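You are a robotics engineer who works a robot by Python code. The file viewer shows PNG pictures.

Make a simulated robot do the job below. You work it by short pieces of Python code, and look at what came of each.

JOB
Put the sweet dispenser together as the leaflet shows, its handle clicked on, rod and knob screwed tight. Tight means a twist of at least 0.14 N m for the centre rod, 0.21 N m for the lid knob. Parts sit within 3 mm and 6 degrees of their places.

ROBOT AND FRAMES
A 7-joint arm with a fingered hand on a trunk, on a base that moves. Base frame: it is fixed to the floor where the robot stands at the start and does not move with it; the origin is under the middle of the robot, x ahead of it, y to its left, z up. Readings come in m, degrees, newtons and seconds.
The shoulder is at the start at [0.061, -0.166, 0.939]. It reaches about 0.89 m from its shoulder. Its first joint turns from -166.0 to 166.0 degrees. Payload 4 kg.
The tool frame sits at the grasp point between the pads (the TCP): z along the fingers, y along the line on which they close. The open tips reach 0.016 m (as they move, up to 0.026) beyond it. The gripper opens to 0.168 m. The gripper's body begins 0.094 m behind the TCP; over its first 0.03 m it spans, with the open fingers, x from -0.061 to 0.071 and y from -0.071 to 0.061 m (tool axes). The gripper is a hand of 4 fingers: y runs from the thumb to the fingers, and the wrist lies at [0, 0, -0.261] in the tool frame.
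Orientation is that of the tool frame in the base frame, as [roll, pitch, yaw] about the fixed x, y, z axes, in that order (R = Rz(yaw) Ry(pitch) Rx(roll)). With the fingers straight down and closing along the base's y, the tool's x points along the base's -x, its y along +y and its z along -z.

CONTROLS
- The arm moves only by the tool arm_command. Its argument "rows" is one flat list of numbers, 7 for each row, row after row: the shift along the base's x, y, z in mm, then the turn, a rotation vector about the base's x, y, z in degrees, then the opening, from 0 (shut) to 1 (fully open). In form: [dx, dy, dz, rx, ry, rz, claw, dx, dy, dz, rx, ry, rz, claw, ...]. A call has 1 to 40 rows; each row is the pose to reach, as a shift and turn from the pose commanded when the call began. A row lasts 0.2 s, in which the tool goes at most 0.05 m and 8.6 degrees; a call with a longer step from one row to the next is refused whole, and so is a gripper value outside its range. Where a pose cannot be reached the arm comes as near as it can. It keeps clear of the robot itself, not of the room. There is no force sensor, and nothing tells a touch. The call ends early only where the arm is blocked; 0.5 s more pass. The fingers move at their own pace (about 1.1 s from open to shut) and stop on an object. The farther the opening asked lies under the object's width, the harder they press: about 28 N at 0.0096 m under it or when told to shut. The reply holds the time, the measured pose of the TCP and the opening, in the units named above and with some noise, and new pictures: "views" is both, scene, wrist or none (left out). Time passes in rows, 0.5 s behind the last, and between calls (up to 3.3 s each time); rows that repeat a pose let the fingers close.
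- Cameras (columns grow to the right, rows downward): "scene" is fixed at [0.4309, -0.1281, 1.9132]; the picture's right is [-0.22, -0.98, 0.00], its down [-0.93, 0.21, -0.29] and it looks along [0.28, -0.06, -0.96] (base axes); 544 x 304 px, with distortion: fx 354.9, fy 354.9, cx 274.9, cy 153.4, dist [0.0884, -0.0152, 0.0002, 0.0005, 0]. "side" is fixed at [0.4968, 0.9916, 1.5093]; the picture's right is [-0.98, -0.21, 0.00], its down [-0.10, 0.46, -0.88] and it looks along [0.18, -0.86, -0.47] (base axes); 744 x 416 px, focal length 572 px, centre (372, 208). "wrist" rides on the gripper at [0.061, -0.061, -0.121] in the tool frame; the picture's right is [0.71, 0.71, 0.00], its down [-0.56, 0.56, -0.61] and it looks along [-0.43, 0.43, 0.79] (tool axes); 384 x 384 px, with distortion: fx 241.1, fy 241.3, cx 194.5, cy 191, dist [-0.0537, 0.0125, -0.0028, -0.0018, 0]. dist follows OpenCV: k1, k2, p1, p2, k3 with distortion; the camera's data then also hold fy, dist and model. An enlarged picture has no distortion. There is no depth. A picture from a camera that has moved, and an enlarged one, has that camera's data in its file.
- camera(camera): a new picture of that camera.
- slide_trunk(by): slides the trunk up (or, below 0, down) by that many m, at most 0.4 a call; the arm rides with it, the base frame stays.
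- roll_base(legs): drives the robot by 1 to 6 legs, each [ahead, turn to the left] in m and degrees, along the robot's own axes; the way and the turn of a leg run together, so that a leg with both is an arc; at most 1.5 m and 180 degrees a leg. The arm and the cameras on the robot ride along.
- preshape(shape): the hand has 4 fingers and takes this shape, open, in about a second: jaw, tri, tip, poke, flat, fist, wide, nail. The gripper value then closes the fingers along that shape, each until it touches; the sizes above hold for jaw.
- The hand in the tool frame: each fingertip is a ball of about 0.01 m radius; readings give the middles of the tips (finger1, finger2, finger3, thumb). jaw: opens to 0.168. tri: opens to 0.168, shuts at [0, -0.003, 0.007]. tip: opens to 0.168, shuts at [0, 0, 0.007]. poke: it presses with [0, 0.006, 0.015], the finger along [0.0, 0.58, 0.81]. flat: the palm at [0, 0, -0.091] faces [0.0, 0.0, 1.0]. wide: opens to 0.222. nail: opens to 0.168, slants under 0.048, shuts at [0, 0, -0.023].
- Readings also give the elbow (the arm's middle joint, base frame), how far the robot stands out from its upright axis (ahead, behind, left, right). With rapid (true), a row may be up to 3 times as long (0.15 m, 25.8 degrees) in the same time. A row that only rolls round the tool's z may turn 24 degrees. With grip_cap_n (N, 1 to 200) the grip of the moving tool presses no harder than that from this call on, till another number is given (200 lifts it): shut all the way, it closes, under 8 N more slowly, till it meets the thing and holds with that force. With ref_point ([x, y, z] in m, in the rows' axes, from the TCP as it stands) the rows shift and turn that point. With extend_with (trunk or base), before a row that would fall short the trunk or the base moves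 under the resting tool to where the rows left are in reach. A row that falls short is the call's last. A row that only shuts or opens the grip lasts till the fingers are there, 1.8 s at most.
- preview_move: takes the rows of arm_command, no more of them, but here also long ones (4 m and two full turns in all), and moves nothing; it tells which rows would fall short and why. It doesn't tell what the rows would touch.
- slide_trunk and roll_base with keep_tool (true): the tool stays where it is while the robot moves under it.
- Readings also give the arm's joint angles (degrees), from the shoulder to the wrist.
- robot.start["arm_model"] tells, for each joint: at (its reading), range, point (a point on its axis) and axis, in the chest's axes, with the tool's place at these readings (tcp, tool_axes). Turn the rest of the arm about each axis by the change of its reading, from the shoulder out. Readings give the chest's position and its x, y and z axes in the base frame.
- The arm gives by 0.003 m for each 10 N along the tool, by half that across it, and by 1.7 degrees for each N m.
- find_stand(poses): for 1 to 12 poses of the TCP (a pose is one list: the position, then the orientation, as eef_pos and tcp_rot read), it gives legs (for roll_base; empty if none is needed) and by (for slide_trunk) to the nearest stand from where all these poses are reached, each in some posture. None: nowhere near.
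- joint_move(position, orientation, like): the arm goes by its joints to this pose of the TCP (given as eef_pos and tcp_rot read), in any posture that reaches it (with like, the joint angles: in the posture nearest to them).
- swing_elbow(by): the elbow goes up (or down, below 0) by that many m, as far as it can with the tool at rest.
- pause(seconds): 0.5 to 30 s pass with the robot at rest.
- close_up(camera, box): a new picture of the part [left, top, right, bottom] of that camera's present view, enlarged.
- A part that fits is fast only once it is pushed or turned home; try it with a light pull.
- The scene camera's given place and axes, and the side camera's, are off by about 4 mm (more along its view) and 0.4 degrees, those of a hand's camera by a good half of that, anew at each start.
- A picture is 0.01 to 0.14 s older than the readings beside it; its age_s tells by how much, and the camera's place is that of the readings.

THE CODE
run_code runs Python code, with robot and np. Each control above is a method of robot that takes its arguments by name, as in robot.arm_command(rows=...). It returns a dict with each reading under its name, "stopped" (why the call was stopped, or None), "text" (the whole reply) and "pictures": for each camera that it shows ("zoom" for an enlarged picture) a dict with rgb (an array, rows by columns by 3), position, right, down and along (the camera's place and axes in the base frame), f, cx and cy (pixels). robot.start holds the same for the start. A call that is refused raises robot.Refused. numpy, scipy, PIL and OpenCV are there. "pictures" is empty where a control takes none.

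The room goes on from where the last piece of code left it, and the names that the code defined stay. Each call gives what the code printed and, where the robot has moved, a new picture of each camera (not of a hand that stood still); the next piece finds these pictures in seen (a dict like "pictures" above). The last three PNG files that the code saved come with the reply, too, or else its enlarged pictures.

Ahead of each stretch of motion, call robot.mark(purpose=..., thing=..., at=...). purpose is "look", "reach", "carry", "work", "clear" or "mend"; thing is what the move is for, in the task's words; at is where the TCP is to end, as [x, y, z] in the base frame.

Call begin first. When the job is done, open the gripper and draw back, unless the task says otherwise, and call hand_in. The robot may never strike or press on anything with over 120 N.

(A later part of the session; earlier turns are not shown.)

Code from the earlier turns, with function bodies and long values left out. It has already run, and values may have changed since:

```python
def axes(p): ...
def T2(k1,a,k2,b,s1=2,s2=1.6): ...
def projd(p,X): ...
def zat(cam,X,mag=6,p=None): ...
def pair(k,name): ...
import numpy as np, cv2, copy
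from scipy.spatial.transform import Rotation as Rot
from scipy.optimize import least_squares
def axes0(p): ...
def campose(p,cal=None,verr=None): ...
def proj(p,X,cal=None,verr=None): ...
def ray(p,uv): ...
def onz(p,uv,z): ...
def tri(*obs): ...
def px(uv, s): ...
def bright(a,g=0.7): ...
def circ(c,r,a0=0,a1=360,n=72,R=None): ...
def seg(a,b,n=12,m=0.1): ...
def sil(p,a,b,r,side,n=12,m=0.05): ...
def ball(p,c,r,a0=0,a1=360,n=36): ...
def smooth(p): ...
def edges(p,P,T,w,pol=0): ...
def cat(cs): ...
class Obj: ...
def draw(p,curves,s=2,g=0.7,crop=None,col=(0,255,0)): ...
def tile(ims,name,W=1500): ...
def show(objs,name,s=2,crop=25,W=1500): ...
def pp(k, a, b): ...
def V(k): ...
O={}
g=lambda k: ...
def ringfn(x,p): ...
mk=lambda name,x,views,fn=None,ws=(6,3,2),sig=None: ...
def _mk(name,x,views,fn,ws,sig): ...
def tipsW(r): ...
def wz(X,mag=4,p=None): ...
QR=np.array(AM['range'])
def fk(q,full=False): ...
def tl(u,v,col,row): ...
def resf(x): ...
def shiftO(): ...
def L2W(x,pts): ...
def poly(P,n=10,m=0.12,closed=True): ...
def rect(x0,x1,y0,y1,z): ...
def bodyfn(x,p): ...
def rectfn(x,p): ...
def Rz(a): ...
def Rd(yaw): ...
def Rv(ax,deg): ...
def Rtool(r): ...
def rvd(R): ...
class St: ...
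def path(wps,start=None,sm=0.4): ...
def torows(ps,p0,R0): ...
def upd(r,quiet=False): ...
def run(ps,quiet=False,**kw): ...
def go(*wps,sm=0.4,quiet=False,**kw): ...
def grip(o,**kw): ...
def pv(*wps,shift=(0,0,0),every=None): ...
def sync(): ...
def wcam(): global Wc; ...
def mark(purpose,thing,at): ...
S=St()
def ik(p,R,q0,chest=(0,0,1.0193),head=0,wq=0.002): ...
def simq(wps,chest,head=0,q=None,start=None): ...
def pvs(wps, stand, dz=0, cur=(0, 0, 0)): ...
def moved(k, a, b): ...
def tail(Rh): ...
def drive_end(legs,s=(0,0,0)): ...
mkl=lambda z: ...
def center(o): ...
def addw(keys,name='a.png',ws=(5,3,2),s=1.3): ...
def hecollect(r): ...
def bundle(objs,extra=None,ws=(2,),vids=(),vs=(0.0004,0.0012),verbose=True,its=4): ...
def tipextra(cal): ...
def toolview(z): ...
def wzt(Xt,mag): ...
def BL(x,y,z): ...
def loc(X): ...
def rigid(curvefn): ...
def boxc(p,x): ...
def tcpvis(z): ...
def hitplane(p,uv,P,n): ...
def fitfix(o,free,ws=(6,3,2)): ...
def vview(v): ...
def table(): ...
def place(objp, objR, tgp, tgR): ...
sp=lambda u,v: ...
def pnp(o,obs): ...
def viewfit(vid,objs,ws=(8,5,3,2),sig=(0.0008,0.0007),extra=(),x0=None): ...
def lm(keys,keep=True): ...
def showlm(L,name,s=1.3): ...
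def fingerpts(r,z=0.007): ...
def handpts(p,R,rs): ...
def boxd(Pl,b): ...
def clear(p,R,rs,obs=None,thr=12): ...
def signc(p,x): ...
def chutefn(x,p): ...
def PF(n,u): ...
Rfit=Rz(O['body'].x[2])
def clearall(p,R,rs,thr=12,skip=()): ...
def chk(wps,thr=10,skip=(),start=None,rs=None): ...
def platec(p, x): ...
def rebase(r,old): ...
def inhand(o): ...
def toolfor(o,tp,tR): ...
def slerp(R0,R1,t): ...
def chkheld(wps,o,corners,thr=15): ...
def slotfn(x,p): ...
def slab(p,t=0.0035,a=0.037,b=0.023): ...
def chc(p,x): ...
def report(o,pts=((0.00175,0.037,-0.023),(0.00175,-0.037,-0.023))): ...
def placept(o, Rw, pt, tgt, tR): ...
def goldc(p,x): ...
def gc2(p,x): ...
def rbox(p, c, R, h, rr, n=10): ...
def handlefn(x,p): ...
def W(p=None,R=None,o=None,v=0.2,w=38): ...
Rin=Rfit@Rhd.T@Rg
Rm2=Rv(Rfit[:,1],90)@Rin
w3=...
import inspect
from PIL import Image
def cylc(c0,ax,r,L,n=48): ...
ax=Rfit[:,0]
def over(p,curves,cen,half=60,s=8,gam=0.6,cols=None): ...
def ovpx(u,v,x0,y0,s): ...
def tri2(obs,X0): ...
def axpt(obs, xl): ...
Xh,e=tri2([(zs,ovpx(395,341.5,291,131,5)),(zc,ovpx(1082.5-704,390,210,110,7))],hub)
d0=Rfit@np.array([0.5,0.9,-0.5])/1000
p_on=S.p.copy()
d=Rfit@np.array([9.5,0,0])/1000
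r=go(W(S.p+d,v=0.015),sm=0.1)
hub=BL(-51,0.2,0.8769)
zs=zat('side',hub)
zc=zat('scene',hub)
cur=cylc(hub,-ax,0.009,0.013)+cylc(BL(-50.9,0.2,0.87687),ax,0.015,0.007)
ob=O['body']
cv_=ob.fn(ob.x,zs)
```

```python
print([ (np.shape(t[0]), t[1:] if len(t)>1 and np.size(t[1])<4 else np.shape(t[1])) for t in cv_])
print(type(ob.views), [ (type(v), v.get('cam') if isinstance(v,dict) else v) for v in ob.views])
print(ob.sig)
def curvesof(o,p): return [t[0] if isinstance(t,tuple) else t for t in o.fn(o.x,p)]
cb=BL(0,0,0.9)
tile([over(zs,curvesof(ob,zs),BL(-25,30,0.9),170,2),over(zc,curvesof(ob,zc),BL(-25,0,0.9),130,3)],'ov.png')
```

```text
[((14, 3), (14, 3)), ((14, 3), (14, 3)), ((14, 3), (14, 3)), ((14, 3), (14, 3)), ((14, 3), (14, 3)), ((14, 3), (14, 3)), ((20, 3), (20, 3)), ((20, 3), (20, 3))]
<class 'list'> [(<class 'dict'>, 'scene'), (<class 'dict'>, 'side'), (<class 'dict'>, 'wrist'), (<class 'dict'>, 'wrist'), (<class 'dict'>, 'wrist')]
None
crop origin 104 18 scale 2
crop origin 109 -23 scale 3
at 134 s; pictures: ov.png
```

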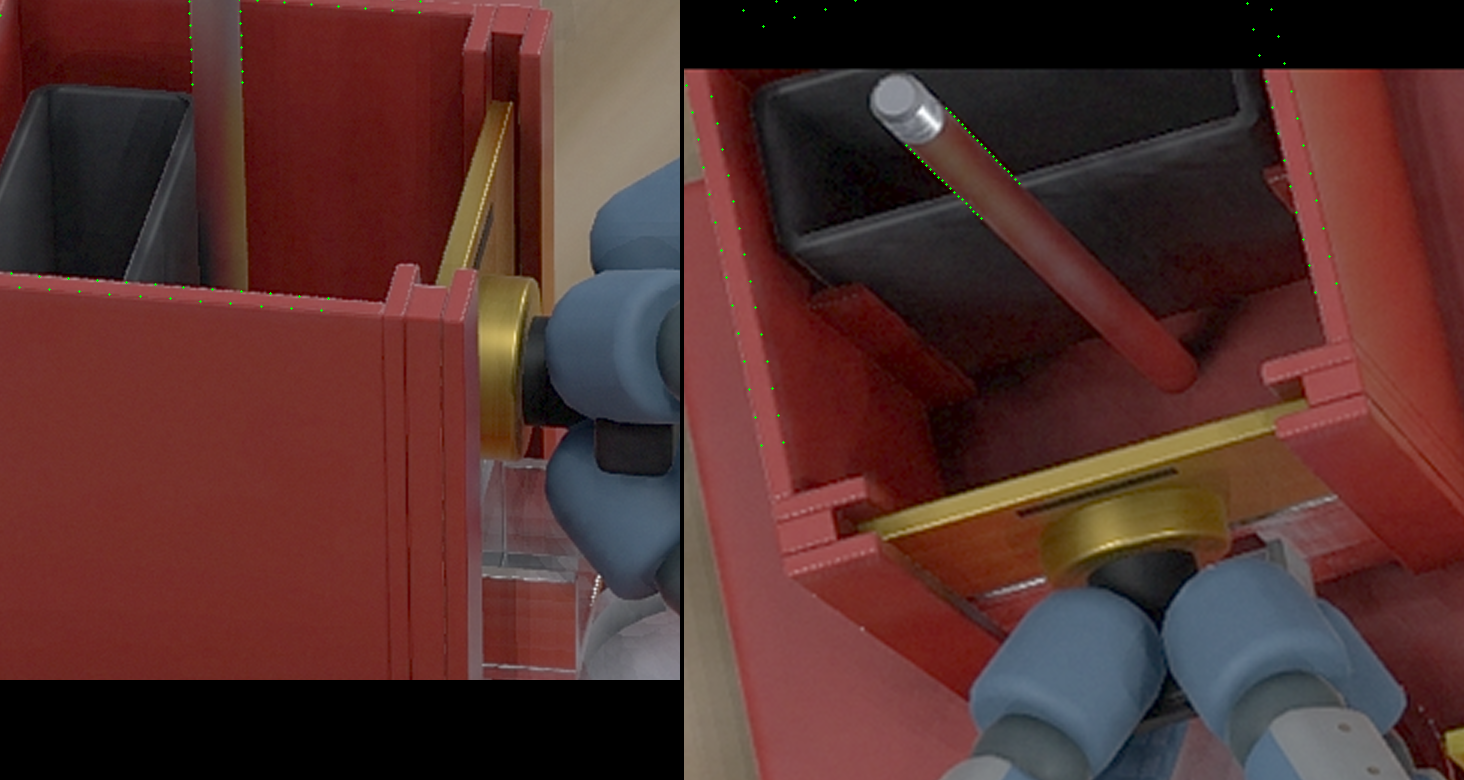

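```python
a_=Rfit[:,0]
mark('work','handle',p_on+a_*0.0015)
r=go(W(p_on+a_*0.012,v=0.012),W(p_on+a_*0.0015,v=0.018),sm=0.0)
hecollect(r)
hub=BL(-51,0.2,0.8769)
zs=zat('side',hub); zc=zat('scene',hub); zw=wzt(np.array([0.002,-0.002,0.03]),6)
cur=cylc(hub,-ax,0.009,0.013)+cylc(BL(-50.9,0.2,0.87687),ax,0.015,0.007)
tile([over(zs,cur,hub,70,5),over(zc,cur,hub,50,7)],'ov.png')
```

```text
t 135.3 stop None tcp [0.6822 0.0837 0.8774] err mm [ 3.8  1.2 -0.2] deg [-0.11 -0.13 -0.14] open 0.0212
  q [97.5, -130.4, 73.3, 86.8, 52.0, -59.8, 92.7] chest [0.0406, 0.1967, 1.0662] tips [[14.1, -0.6, 3.9], [0.6, 16.4, 5.0], [-17.1, 0.2, 4.4], [-0.3, -15.2, 4.5]]
crop origin 300 132 scale 5
crop origin 212 116 scale 7
at 135 s; pictures: scene, wrist, side, ov.png
```

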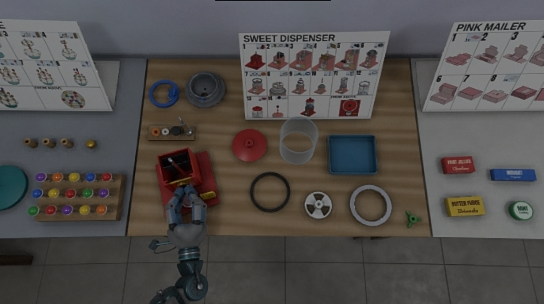

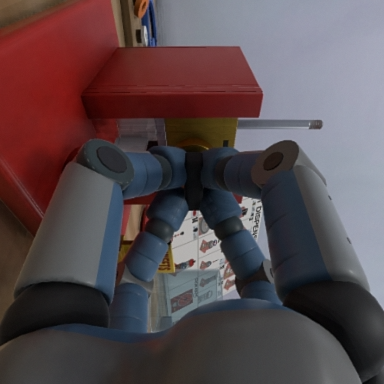

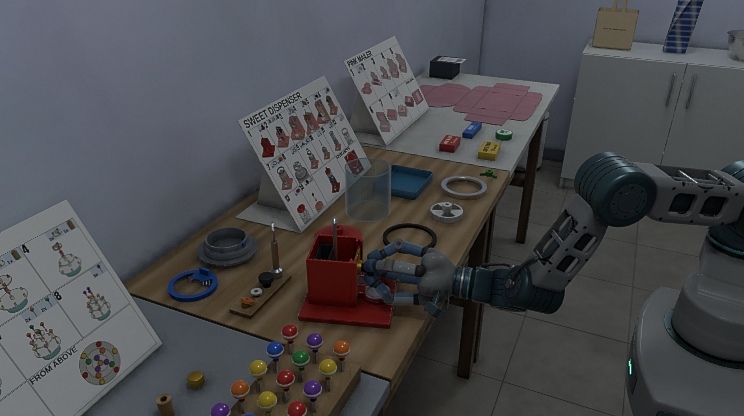

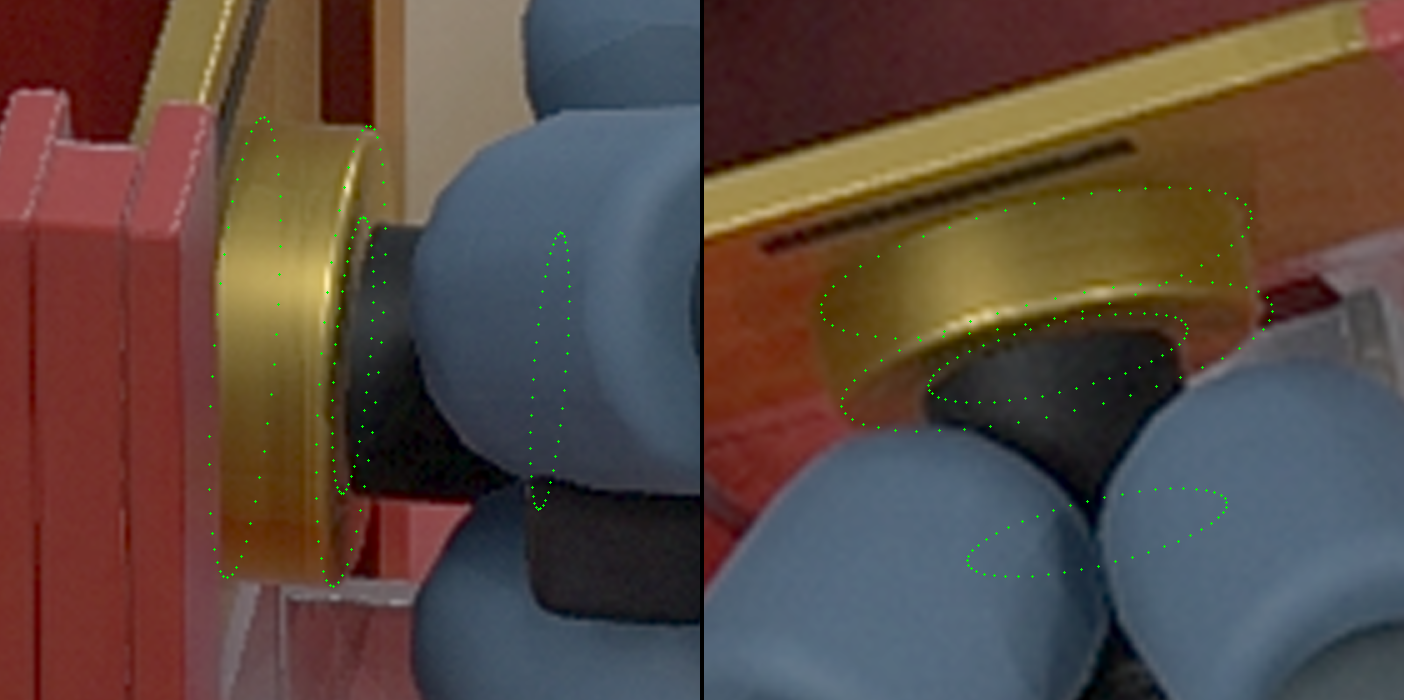

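```python
Xhop=np.array([1.044,-0.02,0.825])
zhs=zat('side',Xhop); zhc=zat('scene',Xhop)
tile([over(zhs,[],Xhop,200,3),],'ov.png')
tile([over(zhc,[],Xhop,150,4),],'ov2.png')
```

```text
crop origin 172 0 scale 3
crop origin 116 19 scale 4
at 135 s; pictures: ov.png, ov2.png
```

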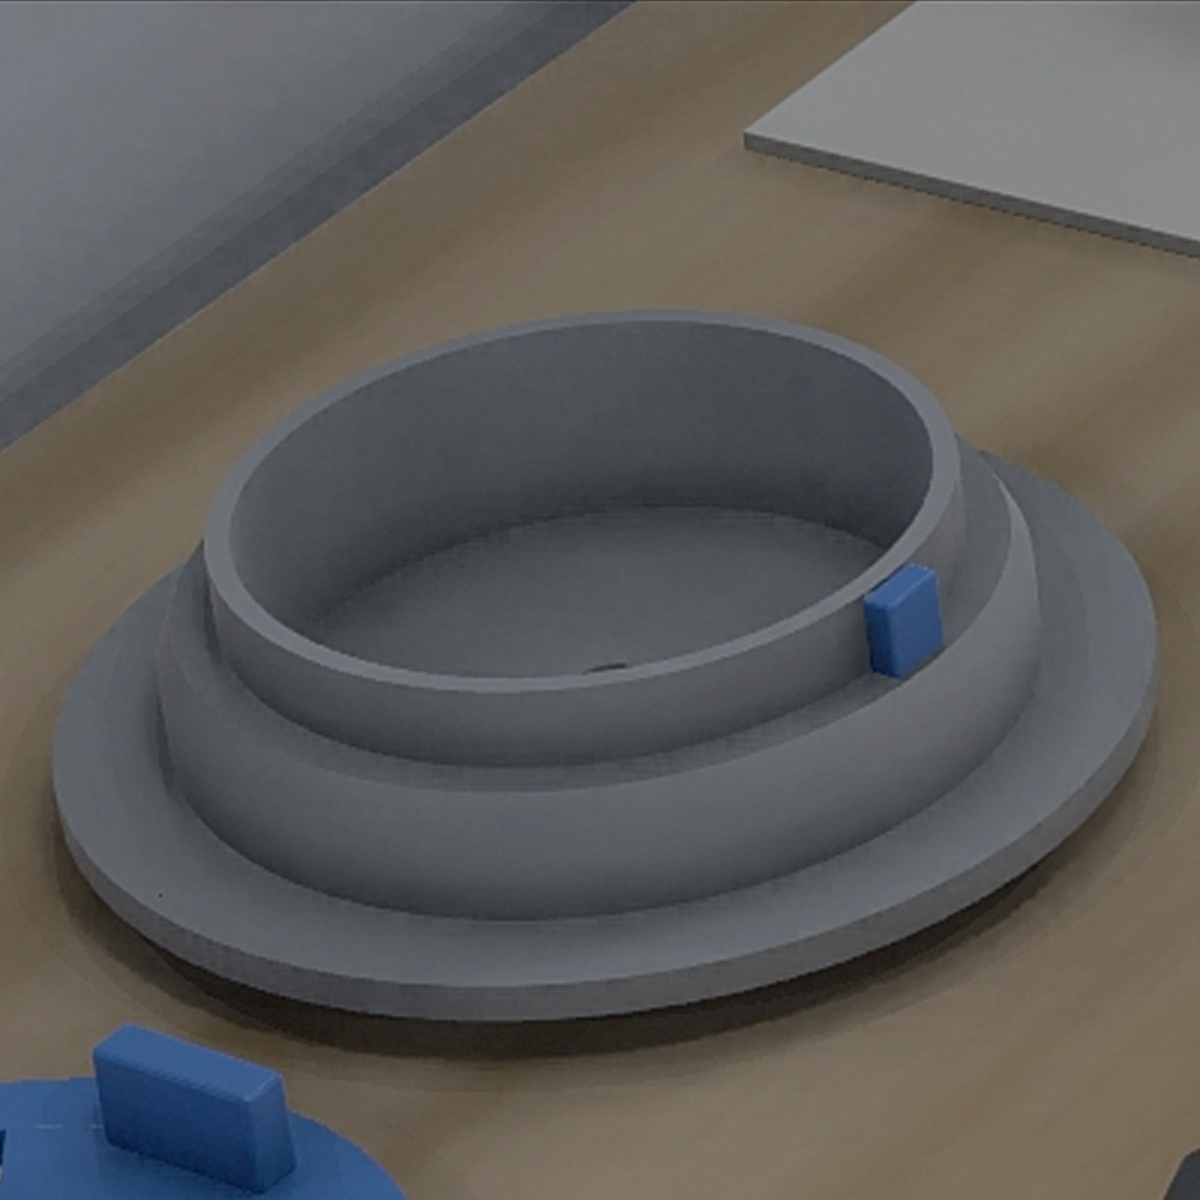

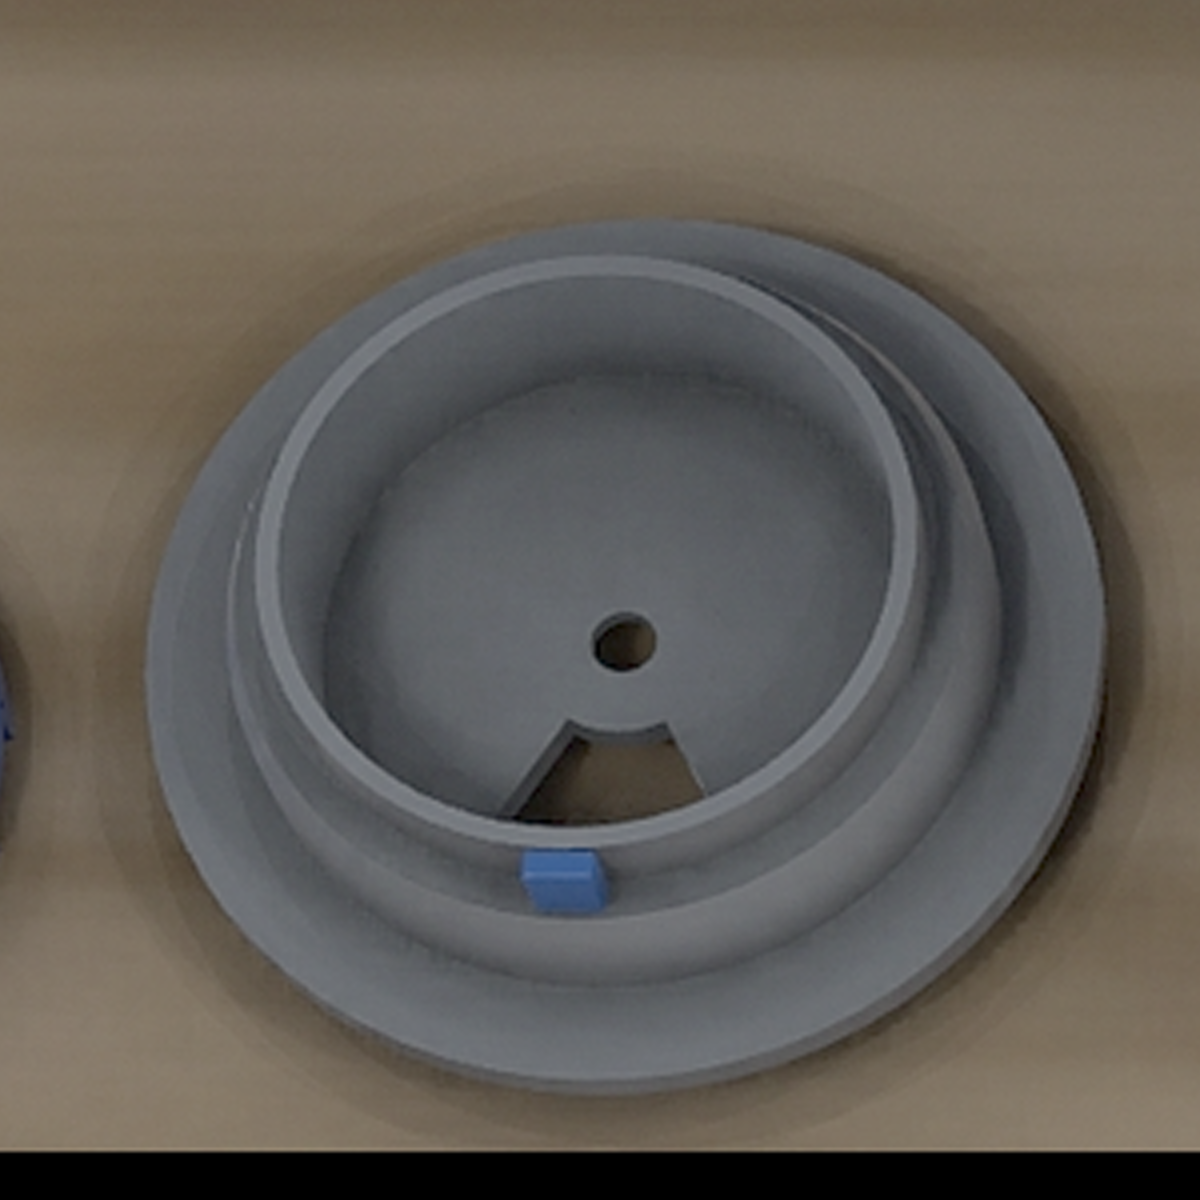

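```python
def Rt2(tx,ty): return Rot.from_rotvec([tx,ty,0]).as_matrix()
def cpts(c,R,r,h,n=360):
    t=np.linspace(0,2*np.pi,n,endpoint=False)
    return c+(R@np.stack([r*np.cos(t),r*np.sin(t),np.full(n,h)])).T
def dcurve(p,C,uv):
    U=np.asarray(proj(p,C)).reshape(-1,2); uv=np.array(uv)
    i=np.argmin(((U-uv)**2).sum(1)); a=U[(i-1)%len(U)]; b=U[(i+1)%len(U)]; d=b-a; d/=np.linalg.norm(d)+1e-12
    q_=uv-U[i]; return d[0]*q_[1]-d[1]*q_[0]
def pickfit(x0,model,picks,free=None,prior=None):
    x0=np.array(x0,float); free=list(range(len(x0))) if free is None else free
    def f(v):
        x=x0.copy(); x[free]=v; M=model(x)
        out=[dcurve(p,M[k],uv) for p,k,uvs in picks for uv in uvs]
        if prior: out+= [(x[i]-m)/s for i,m,s in prior]
        return out
    s=least_squares(f,x0[free],x_scale=0.001); x=x0.copy(); x[free]=s.x
    print('rms px',np.sqrt(np.mean(s.fun**2)).round(2),'max',np.abs(s.fun).max().round(2)); return x
def OP(org,l): return [ovpx(u,v,*org) for u,v in l]
def hopm(x):
    c=x[:3]; R=Rt2(x[3],x[4])
    return dict(ro=cpts(c,R,x[5],0),ri=cpts(c,R,x[6],0),sh=cpts(c,R,x[7],-x[8]),lb=cpts(c,R,x[7],-x[9]),ft=cpts(c,R,x[10],-x[9]),fb=cpts(c,R,x[10],-x[9]-x[11]),hole=cpts(c,R,x[12],-x[13]),ub=cpts(c,R,x[5],-x[8]))
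a1=(172,0,3); a2=(116,19,4)
picks=[(zhs,'ro',OP(a1,[(205,548),(500,690),(960,465),(650,309),(800,615),(330,385)])),(zhs,'ri',OP(a1,[(231,535),(500,677),(933,460),(660,321)])),
(zhs,'sh',OP(a1,[(520,792),(250,735),(900,700)])),(zhs,'lb',OP(a1,[(520,918),(250,858),(950,785)])),(zhs,'ft',OP(a1,[(53,760),(480,985),(1157,640),(900,890),(200,925)])),(zhs,'fb',OP(a1,[(480,1020),(900,925)])),
(zhc,'ro',OP(a2,[(255,560),(600,256),(918,530),(580,848)])),(zhc,'ri',OP(a2,[(277,555),(600,275),(895,535),(575,826)])),(zhc,'sh',OP(a2,[(590,918),(350,840),(850,810)])),(zhc,'ft',OP(a2,[(146,660),(650,220),(1104,610),(600,1080)])),
(zhc,'hole',OP(a2,[(592,641),(657,641),(626,612),(624,670)]))]
xh=pickfit([1.044,-0.02,0.841,0,0,0.047,0.044,0.052,0.011,0.030,0.068,0.005,0.0046,0.03],hopm,picks)
print(xh*1000)
def hopfn(x,p):
    c=x[:3]; R=Rt2(x[3],x[4]); ez=R[:,2]
    az=np.degrees(np.arctan2(*(np.array(p['position'])-c)[[1,0]]))
    L=[circ(c,x[5],R=R),circ(c,x[6],R=R),circ(c-ez*x[8],x[7],az-60,az+60,30,R=R),circ(c-ez*x[9],x[10],az-110,az+110,60,R=R)]
    if p['cam']=='side': L+=[circ(c-ez*(x[9]+x[11]),x[10],az-70,az+70,30,R=R),circ(c-ez*x[9],x[7],az-60,az+60,30,R=R)]
    else: L+=[circ(c-ez*x[13],x[12],n=24,R=R)]
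    return L
oh=Obj('hop',xh.copy(),hopfn,[zhs,zhc]); oh.fit(ws=(3,2)); oh.rep()
print(oh.x*1000)
tile([over(zhs,curvesof(oh,zhs),Xhop,190,2),over(zhc,curvesof(oh,zhc),Xhop,125,3)],'ov.png')
```

```text
rms px 1.35 max 3.87
[1044.87    -20.6576  840.2955    2.2997    4.2035   46.0826   42.9851   52.6707   10.8169   28.3431   67.9006    4.5141    4.6219   27.812 ]
hop [ 1.0448 -0.0204  0.8401 -0.001  -0.0002  0.0461  0.043   0.0515  0.011   0.0281  0.0681  0.005   0.0045  0.028 ] ['side 0.09px 279/294', 'scene 0.08px 254/258']
[1044.8132  -20.3937  840.1322   -1.0086   -0.1996   46.0911   42.9813   51.5279   10.9841   28.0814   68.1329    5.0221    4.5462   27.9825]
crop origin 182 9 scale 2
crop origin 141 44 scale 3
at 135 s; pictures: ov.png
```

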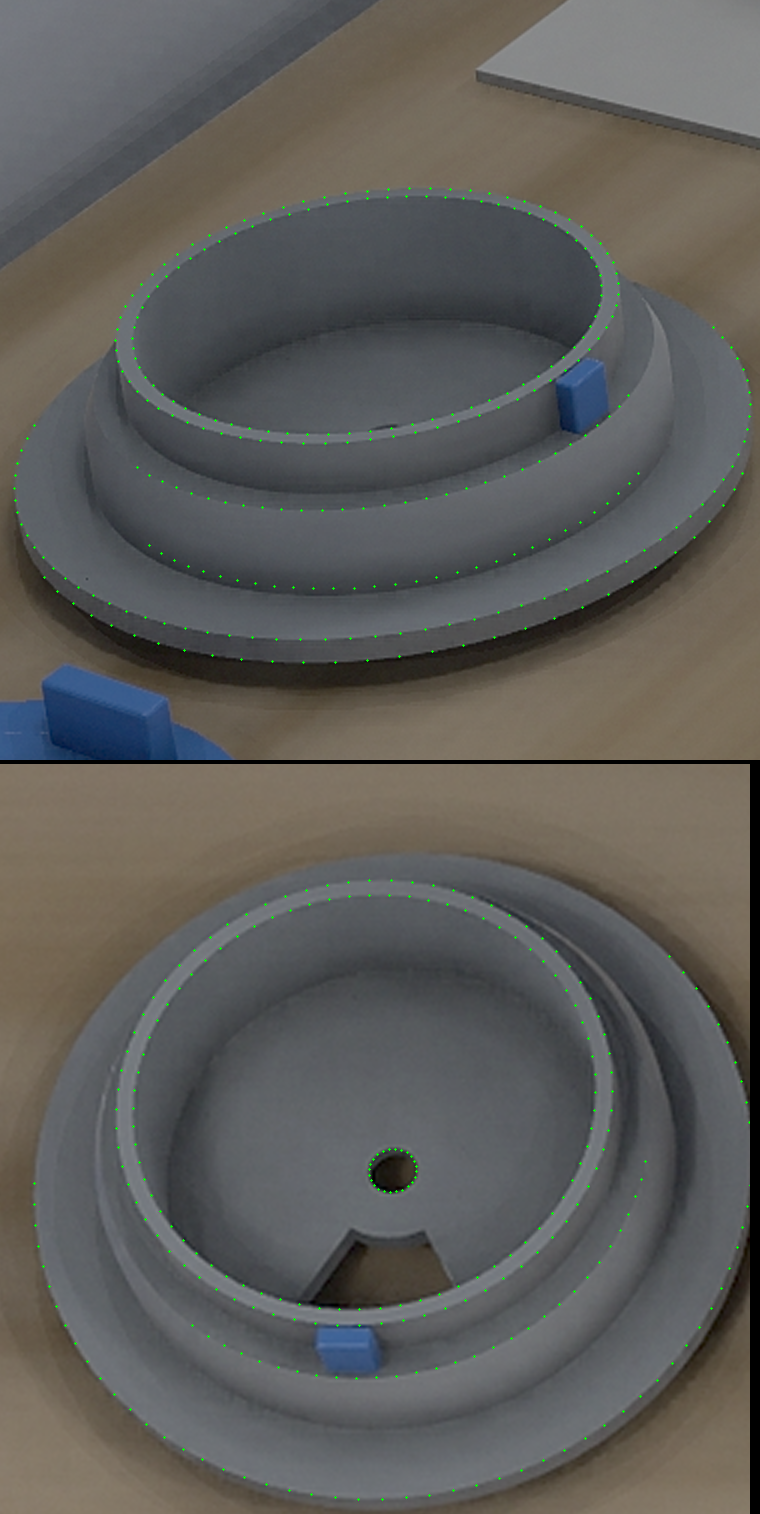

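```python
HOP=oh.x.copy(); hc=HOP[:3]
Xk,e=tri2([(zhs,ovpx(901,584,*a1)),(zhc,ovpx(560,861,*a2))],hc+[-0.048,0.01,0]); print(Xk,e,np.degrees(np.arctan2(*(Xk-hc)[[1,0]])),np.linalg.norm((Xk-hc)[:2]))
for uv in [(570,718),(665,722),(498,812),(707,793)]:
    X=np.asarray(onz(zhc,ovpx(*uv,*a2),hc[2]-0.028)).ravel(); print(np.degrees(np.arctan2(*(X-hc)[[1,0]])),np.linalg.norm((X-hc)[:2]))
for uv in [(523,868),(597,868)]:
    X=np.asarray(onz(zhc,ovpx(*uv,*a2),Xk[2])).ravel(); print('key',np.degrees(np.arctan2(*(X-hc)[[1,0]])),np.linalg.norm((X-hc)[:2]))
ims=[]
for bx_ in [[352,40,388,72],[243,70,279,100],[268,70,304,100],[290,70,326,100]]:
    cx_,cy_=(bx_[0]+bx_[2])/2,(bx_[1]+bx_[3])/2
    zz=robot.close_up(camera='scene',box=[cx_-45,cy_-25,cx_+45,cy_+25])['pictures']['zoom']
    im=(255*(zz['rgb']/255.)**0.6).astype(np.uint8)[:,150:394]
    ims.append(cv2.resize(im,None,fx=3,fy=3,interpolation=cv2.INTER_CUBIC))
tile(ims,'leaf.png')
```

```text
[ 0.9978 -0.0096  0.8397] [-0.3595 -0.1838  0.1846  0.5674] 167.01267397762092 0.048215970998641285
137.88852217635352 0.013816581037132996
-164.34751260002682 0.014265228572371206
136.54517694773347 0.03125334916683554
-163.0435948035367 0.027207502056072745
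key 161.00922075295492 0.049272635865579964
key 172.91951491727374 0.04912798013711376
at 135 s; pictures: leaf.png
```

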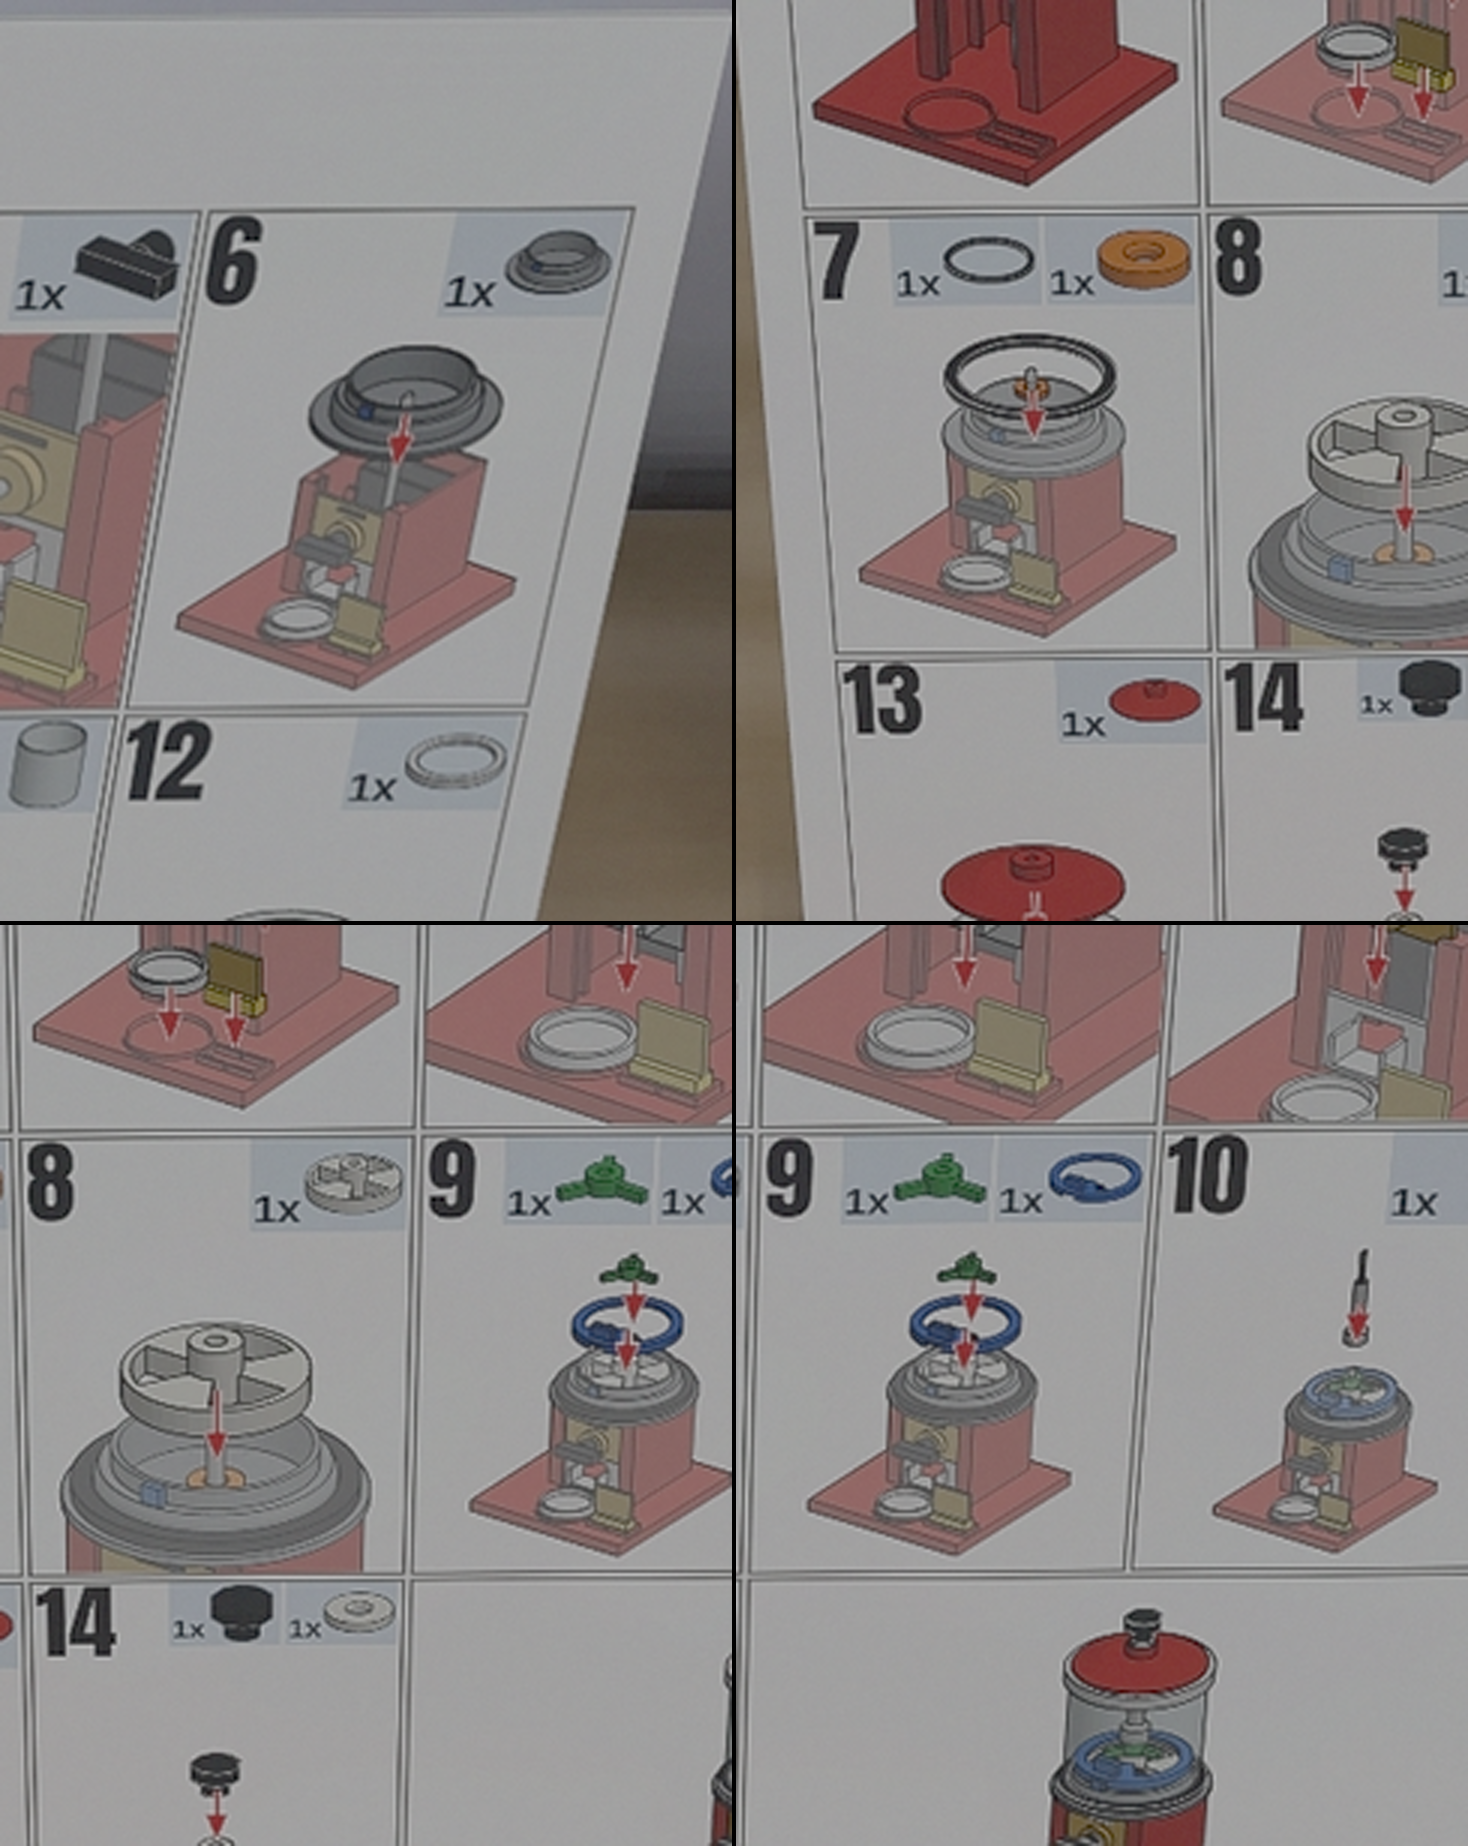

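```python
Rh0=Rd(-57.4)
pn_=p_on+a_*0.005
A=pn_-a_*0.032
Rv1=Rd(-135)
relA=[W(pn_,o=0.030,v=0.02)]
wps=[W(A,v=0.08),W(A+np.array([-0.008,0,0.05]),slerp(Rin,Rv1,0.12),o=0.045),W(np.array([0.68,0.08,1.025]),slerp(Rin,Rv1,0.85),o=0.09),W(np.array([0.745,0.055,1.04]),Rh0,o=0.126)]
print(pv(*relA,*wps))
print(chk(relA+wps,thr=12))
print(Rd(-57.4))
legs_=0.283
stB=(0.04+legs_*np.cos(np.radians(-13.5)),0.1968+legs_*np.sin(np.radians(-13.5)),-13.5); print(stB)
import dis
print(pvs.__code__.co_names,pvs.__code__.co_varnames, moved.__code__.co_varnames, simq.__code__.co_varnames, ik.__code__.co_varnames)
```

```text
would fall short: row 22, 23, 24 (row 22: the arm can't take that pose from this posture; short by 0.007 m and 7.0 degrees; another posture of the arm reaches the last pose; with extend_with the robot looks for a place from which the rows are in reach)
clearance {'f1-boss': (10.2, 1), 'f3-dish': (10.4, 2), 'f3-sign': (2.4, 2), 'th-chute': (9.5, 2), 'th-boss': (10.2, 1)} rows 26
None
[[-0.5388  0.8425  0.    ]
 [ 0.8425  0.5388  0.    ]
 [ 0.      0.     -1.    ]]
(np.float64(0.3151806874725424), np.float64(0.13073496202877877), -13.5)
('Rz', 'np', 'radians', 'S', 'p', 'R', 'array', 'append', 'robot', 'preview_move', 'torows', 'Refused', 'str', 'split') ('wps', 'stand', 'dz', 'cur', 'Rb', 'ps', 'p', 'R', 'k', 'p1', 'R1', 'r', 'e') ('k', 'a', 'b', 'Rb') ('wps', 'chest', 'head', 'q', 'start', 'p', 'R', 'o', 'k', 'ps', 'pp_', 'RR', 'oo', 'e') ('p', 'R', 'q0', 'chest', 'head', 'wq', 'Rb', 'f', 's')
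at 135 s; pictures: scene, wrist, side
```

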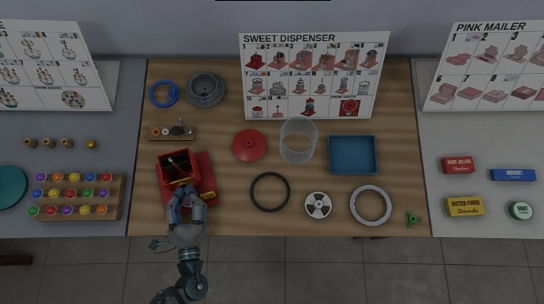

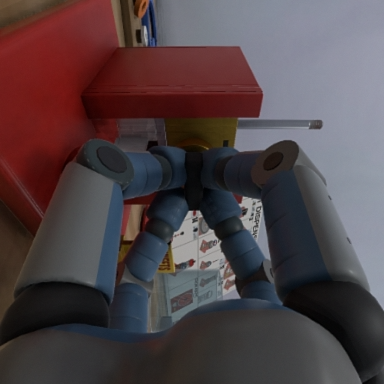

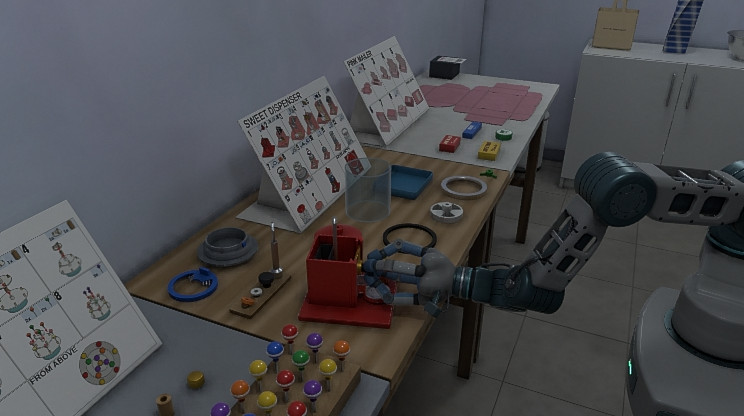

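```python
print(QR)
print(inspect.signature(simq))
def tryv(wps):
    import io,contextlib
    f=io.StringIO()
    with contextlib.redirect_stdout(f): pv(*wps)
    return f.getvalue()[:230]
for name,w_ in {
 'a':[W(A,v=0.08),W(w3[2]['p']+[0,0,0.01],w3[2]['R']),W(np.array([0.69,0.13,1.0]),Rm2),W(np.array([0.745,0.055,1.04]),Rh0)],
 'b':[W(A,v=0.08),W(w3[2]['p']+[0,0,0.01],w3[2]['R']),W(np.array([0.66,0.09,1.0]),Rv1),W(np.array([0.72,0.06,1.03]),Rh0)],
 'c':[W(A,v=0.08),W(w3[2]['p']+[0,0,0.01],w3[2]['R']),W(np.array([0.66,0.09,1.0]),slerp(Rin,Rh0,0.6)),W(np.array([0.72,0.06,1.03]),Rh0)],
 'd':[W(A,v=0.08),W(w3[2]['p']+[0,0,0.01],w3[2]['R']),W(np.array([0.66,0.09,1.0]),Rv1),W(np.array([0.68,0.07,1.03]),Rh0)],
 }.items():
    print(name,tryv(relA+w_))
    try: simq(relA+w_)
    except Exception as e: print(e)
```

```text
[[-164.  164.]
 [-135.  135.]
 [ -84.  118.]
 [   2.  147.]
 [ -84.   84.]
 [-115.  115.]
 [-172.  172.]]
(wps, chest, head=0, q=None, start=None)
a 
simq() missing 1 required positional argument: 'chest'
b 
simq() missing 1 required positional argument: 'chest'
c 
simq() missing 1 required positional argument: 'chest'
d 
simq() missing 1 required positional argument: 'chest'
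at 135 s; pictures: scene, wrist, side
```

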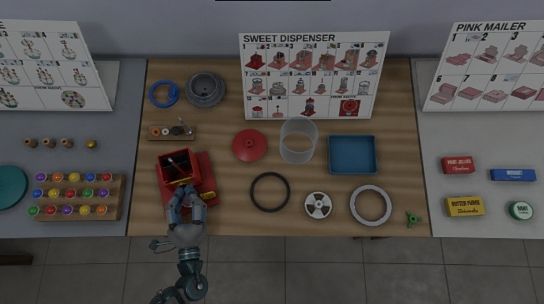

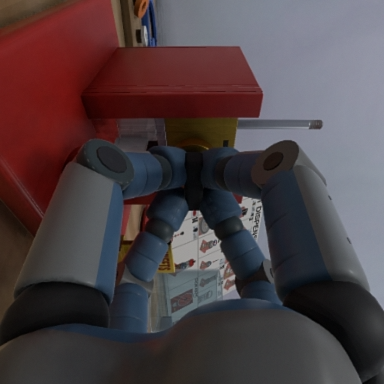

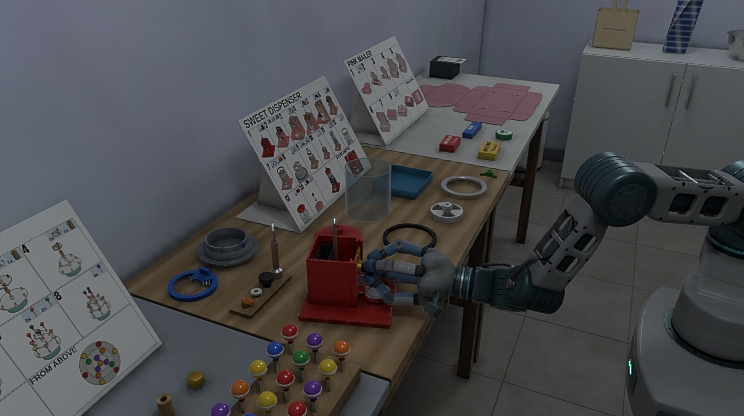

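```python
VAR={
 'a':[W(A,v=0.08),W(w3[2]['p']+[0,0,0.01],w3[2]['R']),W(np.array([0.69,0.13,1.0]),Rm2),W(np.array([0.745,0.055,1.04]),Rh0)],
 'b':[W(A,v=0.08),W(w3[2]['p']+[0,0,0.01],w3[2]['R']),W(np.array([0.66,0.09,1.0]),Rv1),W(np.array([0.72,0.06,1.03]),Rh0)],
 'c':[W(A,v=0.08),W(w3[2]['p']+[0,0,0.01],w3[2]['R']),W(np.array([0.66,0.09,1.0]),slerp(Rin,Rh0,0.6)),W(np.array([0.72,0.06,1.03]),Rh0)],
 'd':[W(A,v=0.08),W(w3[2]['p']+[0,0,0.01],w3[2]['R']),W(np.array([0.66,0.09,1.0]),Rv1),W(np.array([0.68,0.07,1.03]),Rh0)],
 }
for name,w_ in VAR.items():
    print(name,pv(*relA,*w_)[:300])
print(simq(relA+VAR['b'],np.array(r['chest position']),-13.5,np.array(r['joint angles'])))
```

```text
a would fall short: row 23, 24, 25 (row 23: the arm can't take that pose from this posture; short by 0.012 m and 7.0 degrees; another posture of the arm reaches the last pose; with extend_with the robot looks for a place from which the rows are in reach)
b every row is in reach
c every row is in reach
d every row is in reach
[0.682 0.083 0.878] [  97. -130.   73.   87.   52.  -60.   92.] 0.0
[0.65  0.08  0.878] [ 101. -135.   73.   92.   61.  -62.  103.] 0.0
[0.647 0.092 0.931] [  88. -125.   44.  115.   41.  -47.   82.] 0.0
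[0.66 0.09 1.  ] [ 41. -60.  35.  63.  -0.  83.  50.] 0.0
[0.72 0.06 1.03] [ 27. -39.  47.  36.   0.  97. -34.] 0.0
[ 27.288  -39.1417  46.7635  36.128    0.0413  97.1073 -34.2913]
at 135 s; pictures: scene, wrist, side
```

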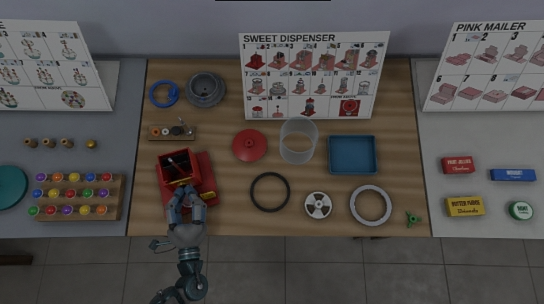

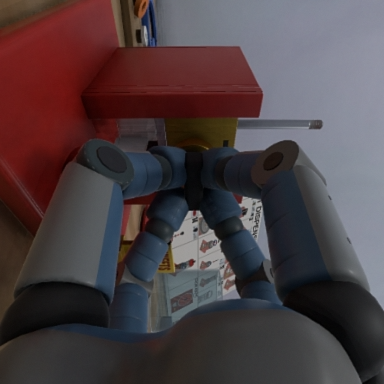

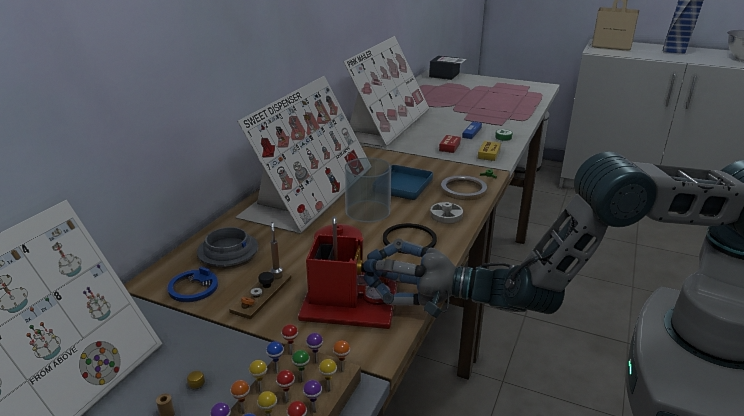

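```python
wps=[W(A,v=0.08),W(w3[2]['p']+[0,0,0.01],w3[2]['R'],o=0.034),W(np.array([0.66,0.085,1.0]),Rv1,o=0.085),W(np.array([0.72,0.06,1.03]),Rh0,o=0.128)]
print(chk(relA+wps,thr=14))
mark('clear','handle',A)
r=go(*relA)
mark('clear','handle',wps[-1]['p'])
r=go(*wps)
hecollect(r)
zs=zat('side',hub); zc=zat('scene',hub)
```

```text
clearance {'f1-boss': (10.2, 1), 'f3-dish': (10.4, 2), 'f3-sign': (2.5, 2), 'f3-chute': (12.4, 2), 'th-chute': (9.6, 2), 'th-boss': (10.2, 1), 'f2-boss': (13.7, 1), 'f3-boss': (13.7, 1), 'th-plate': (12.2, 3), 'th-dish': (13.7, 3)} rows 28
None
t 136.5 stop None tcp [0.6831 0.0828 0.8788] err mm [1.2 0.  1.1] deg [-0.2  -0.06 -0.27] open 0.0296
  q [97.1, -130.0, 73.3, 86.6, 51.9, -59.5, 92.5] chest [0.0403, 0.1959, 1.0666] tips [[18.4, 0.8, 5.3], [-0.2, 19.7, 5.4], [-21.7, -0.2, 5.0], [0.2, -20.5, 4.0]]
t 142.2 stop None tcp [0.7206 0.0588 1.0292] err mm [ 0.6 -1.2 -0.8] deg [-0.06 -0.28 -0.2 ] open 0.1276
  q [23.7, -34.3, 43.3, 42.9, -0.2, 93.6, -34.9] chest [0.041, 0.1962, 1.0695] tips [[73.0, 0.3, 7.3], [-0.3, 73.4, 7.3], [-72.7, -0.8, 7.1], [0.2, -73.0, 7.0]]
at 142 s; pictures: scene, wrist, side, 530_zoom.png, 531_zoom.png
```

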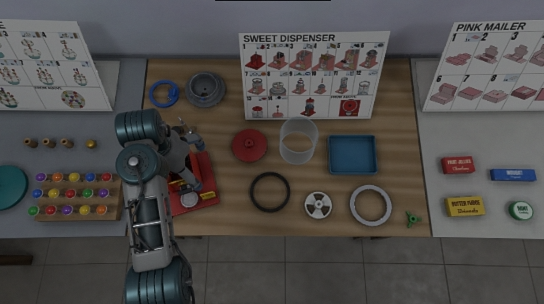

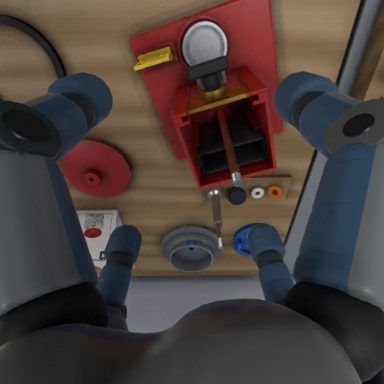

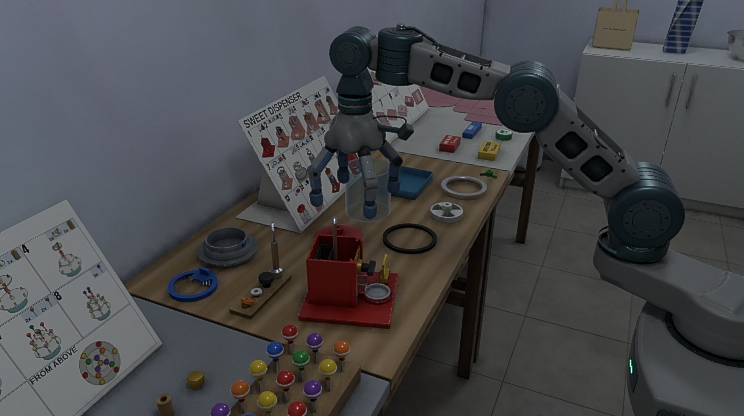

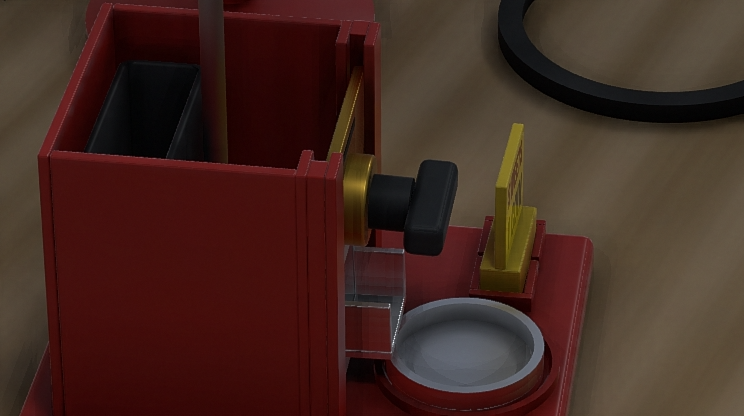

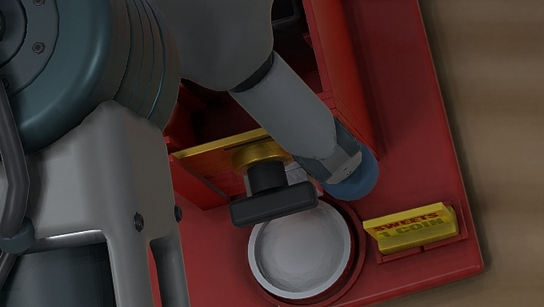

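```python
sd=robot.camera(camera='side')['pictures']['side']; sd['cam']='side'
zl_=robot.close_up(camera='side',box=[400,200,744,392])['pictures']['zoom']; zl_['cam']='side'
Image.fromarray((255*(zl_['rgb']/255.)**0.5).astype(np.uint8)).resize((1488,832)).save('leg.png')
for uv in [(466,378),(523,242),(478,345)]:
    X=np.asarray(onz(sd,uv,0.0)).ravel(); print(X,'edge dist',0.977*X[0]-0.215*X[1]-0.534,'to stand',np.hypot(X[0]-stB[0],X[1]-stB[1]))
print(r['stands out'])
```

```text
[ 0.4747 -0.563   0.    ] edge dist 0.0508830216624534 to stand 0.711893918117445
[ 0.2551 -1.5583  0.    ] edge dist 0.05025219627073296 to stand 1.690153108871474
[ 0.4407 -0.7471  0.    ] edge dist 0.057194757870901114 to stand 0.8867312221731644
[0.77, 0.262, 0.267, 0.267]
at 142 s; pictures: leg.png
```

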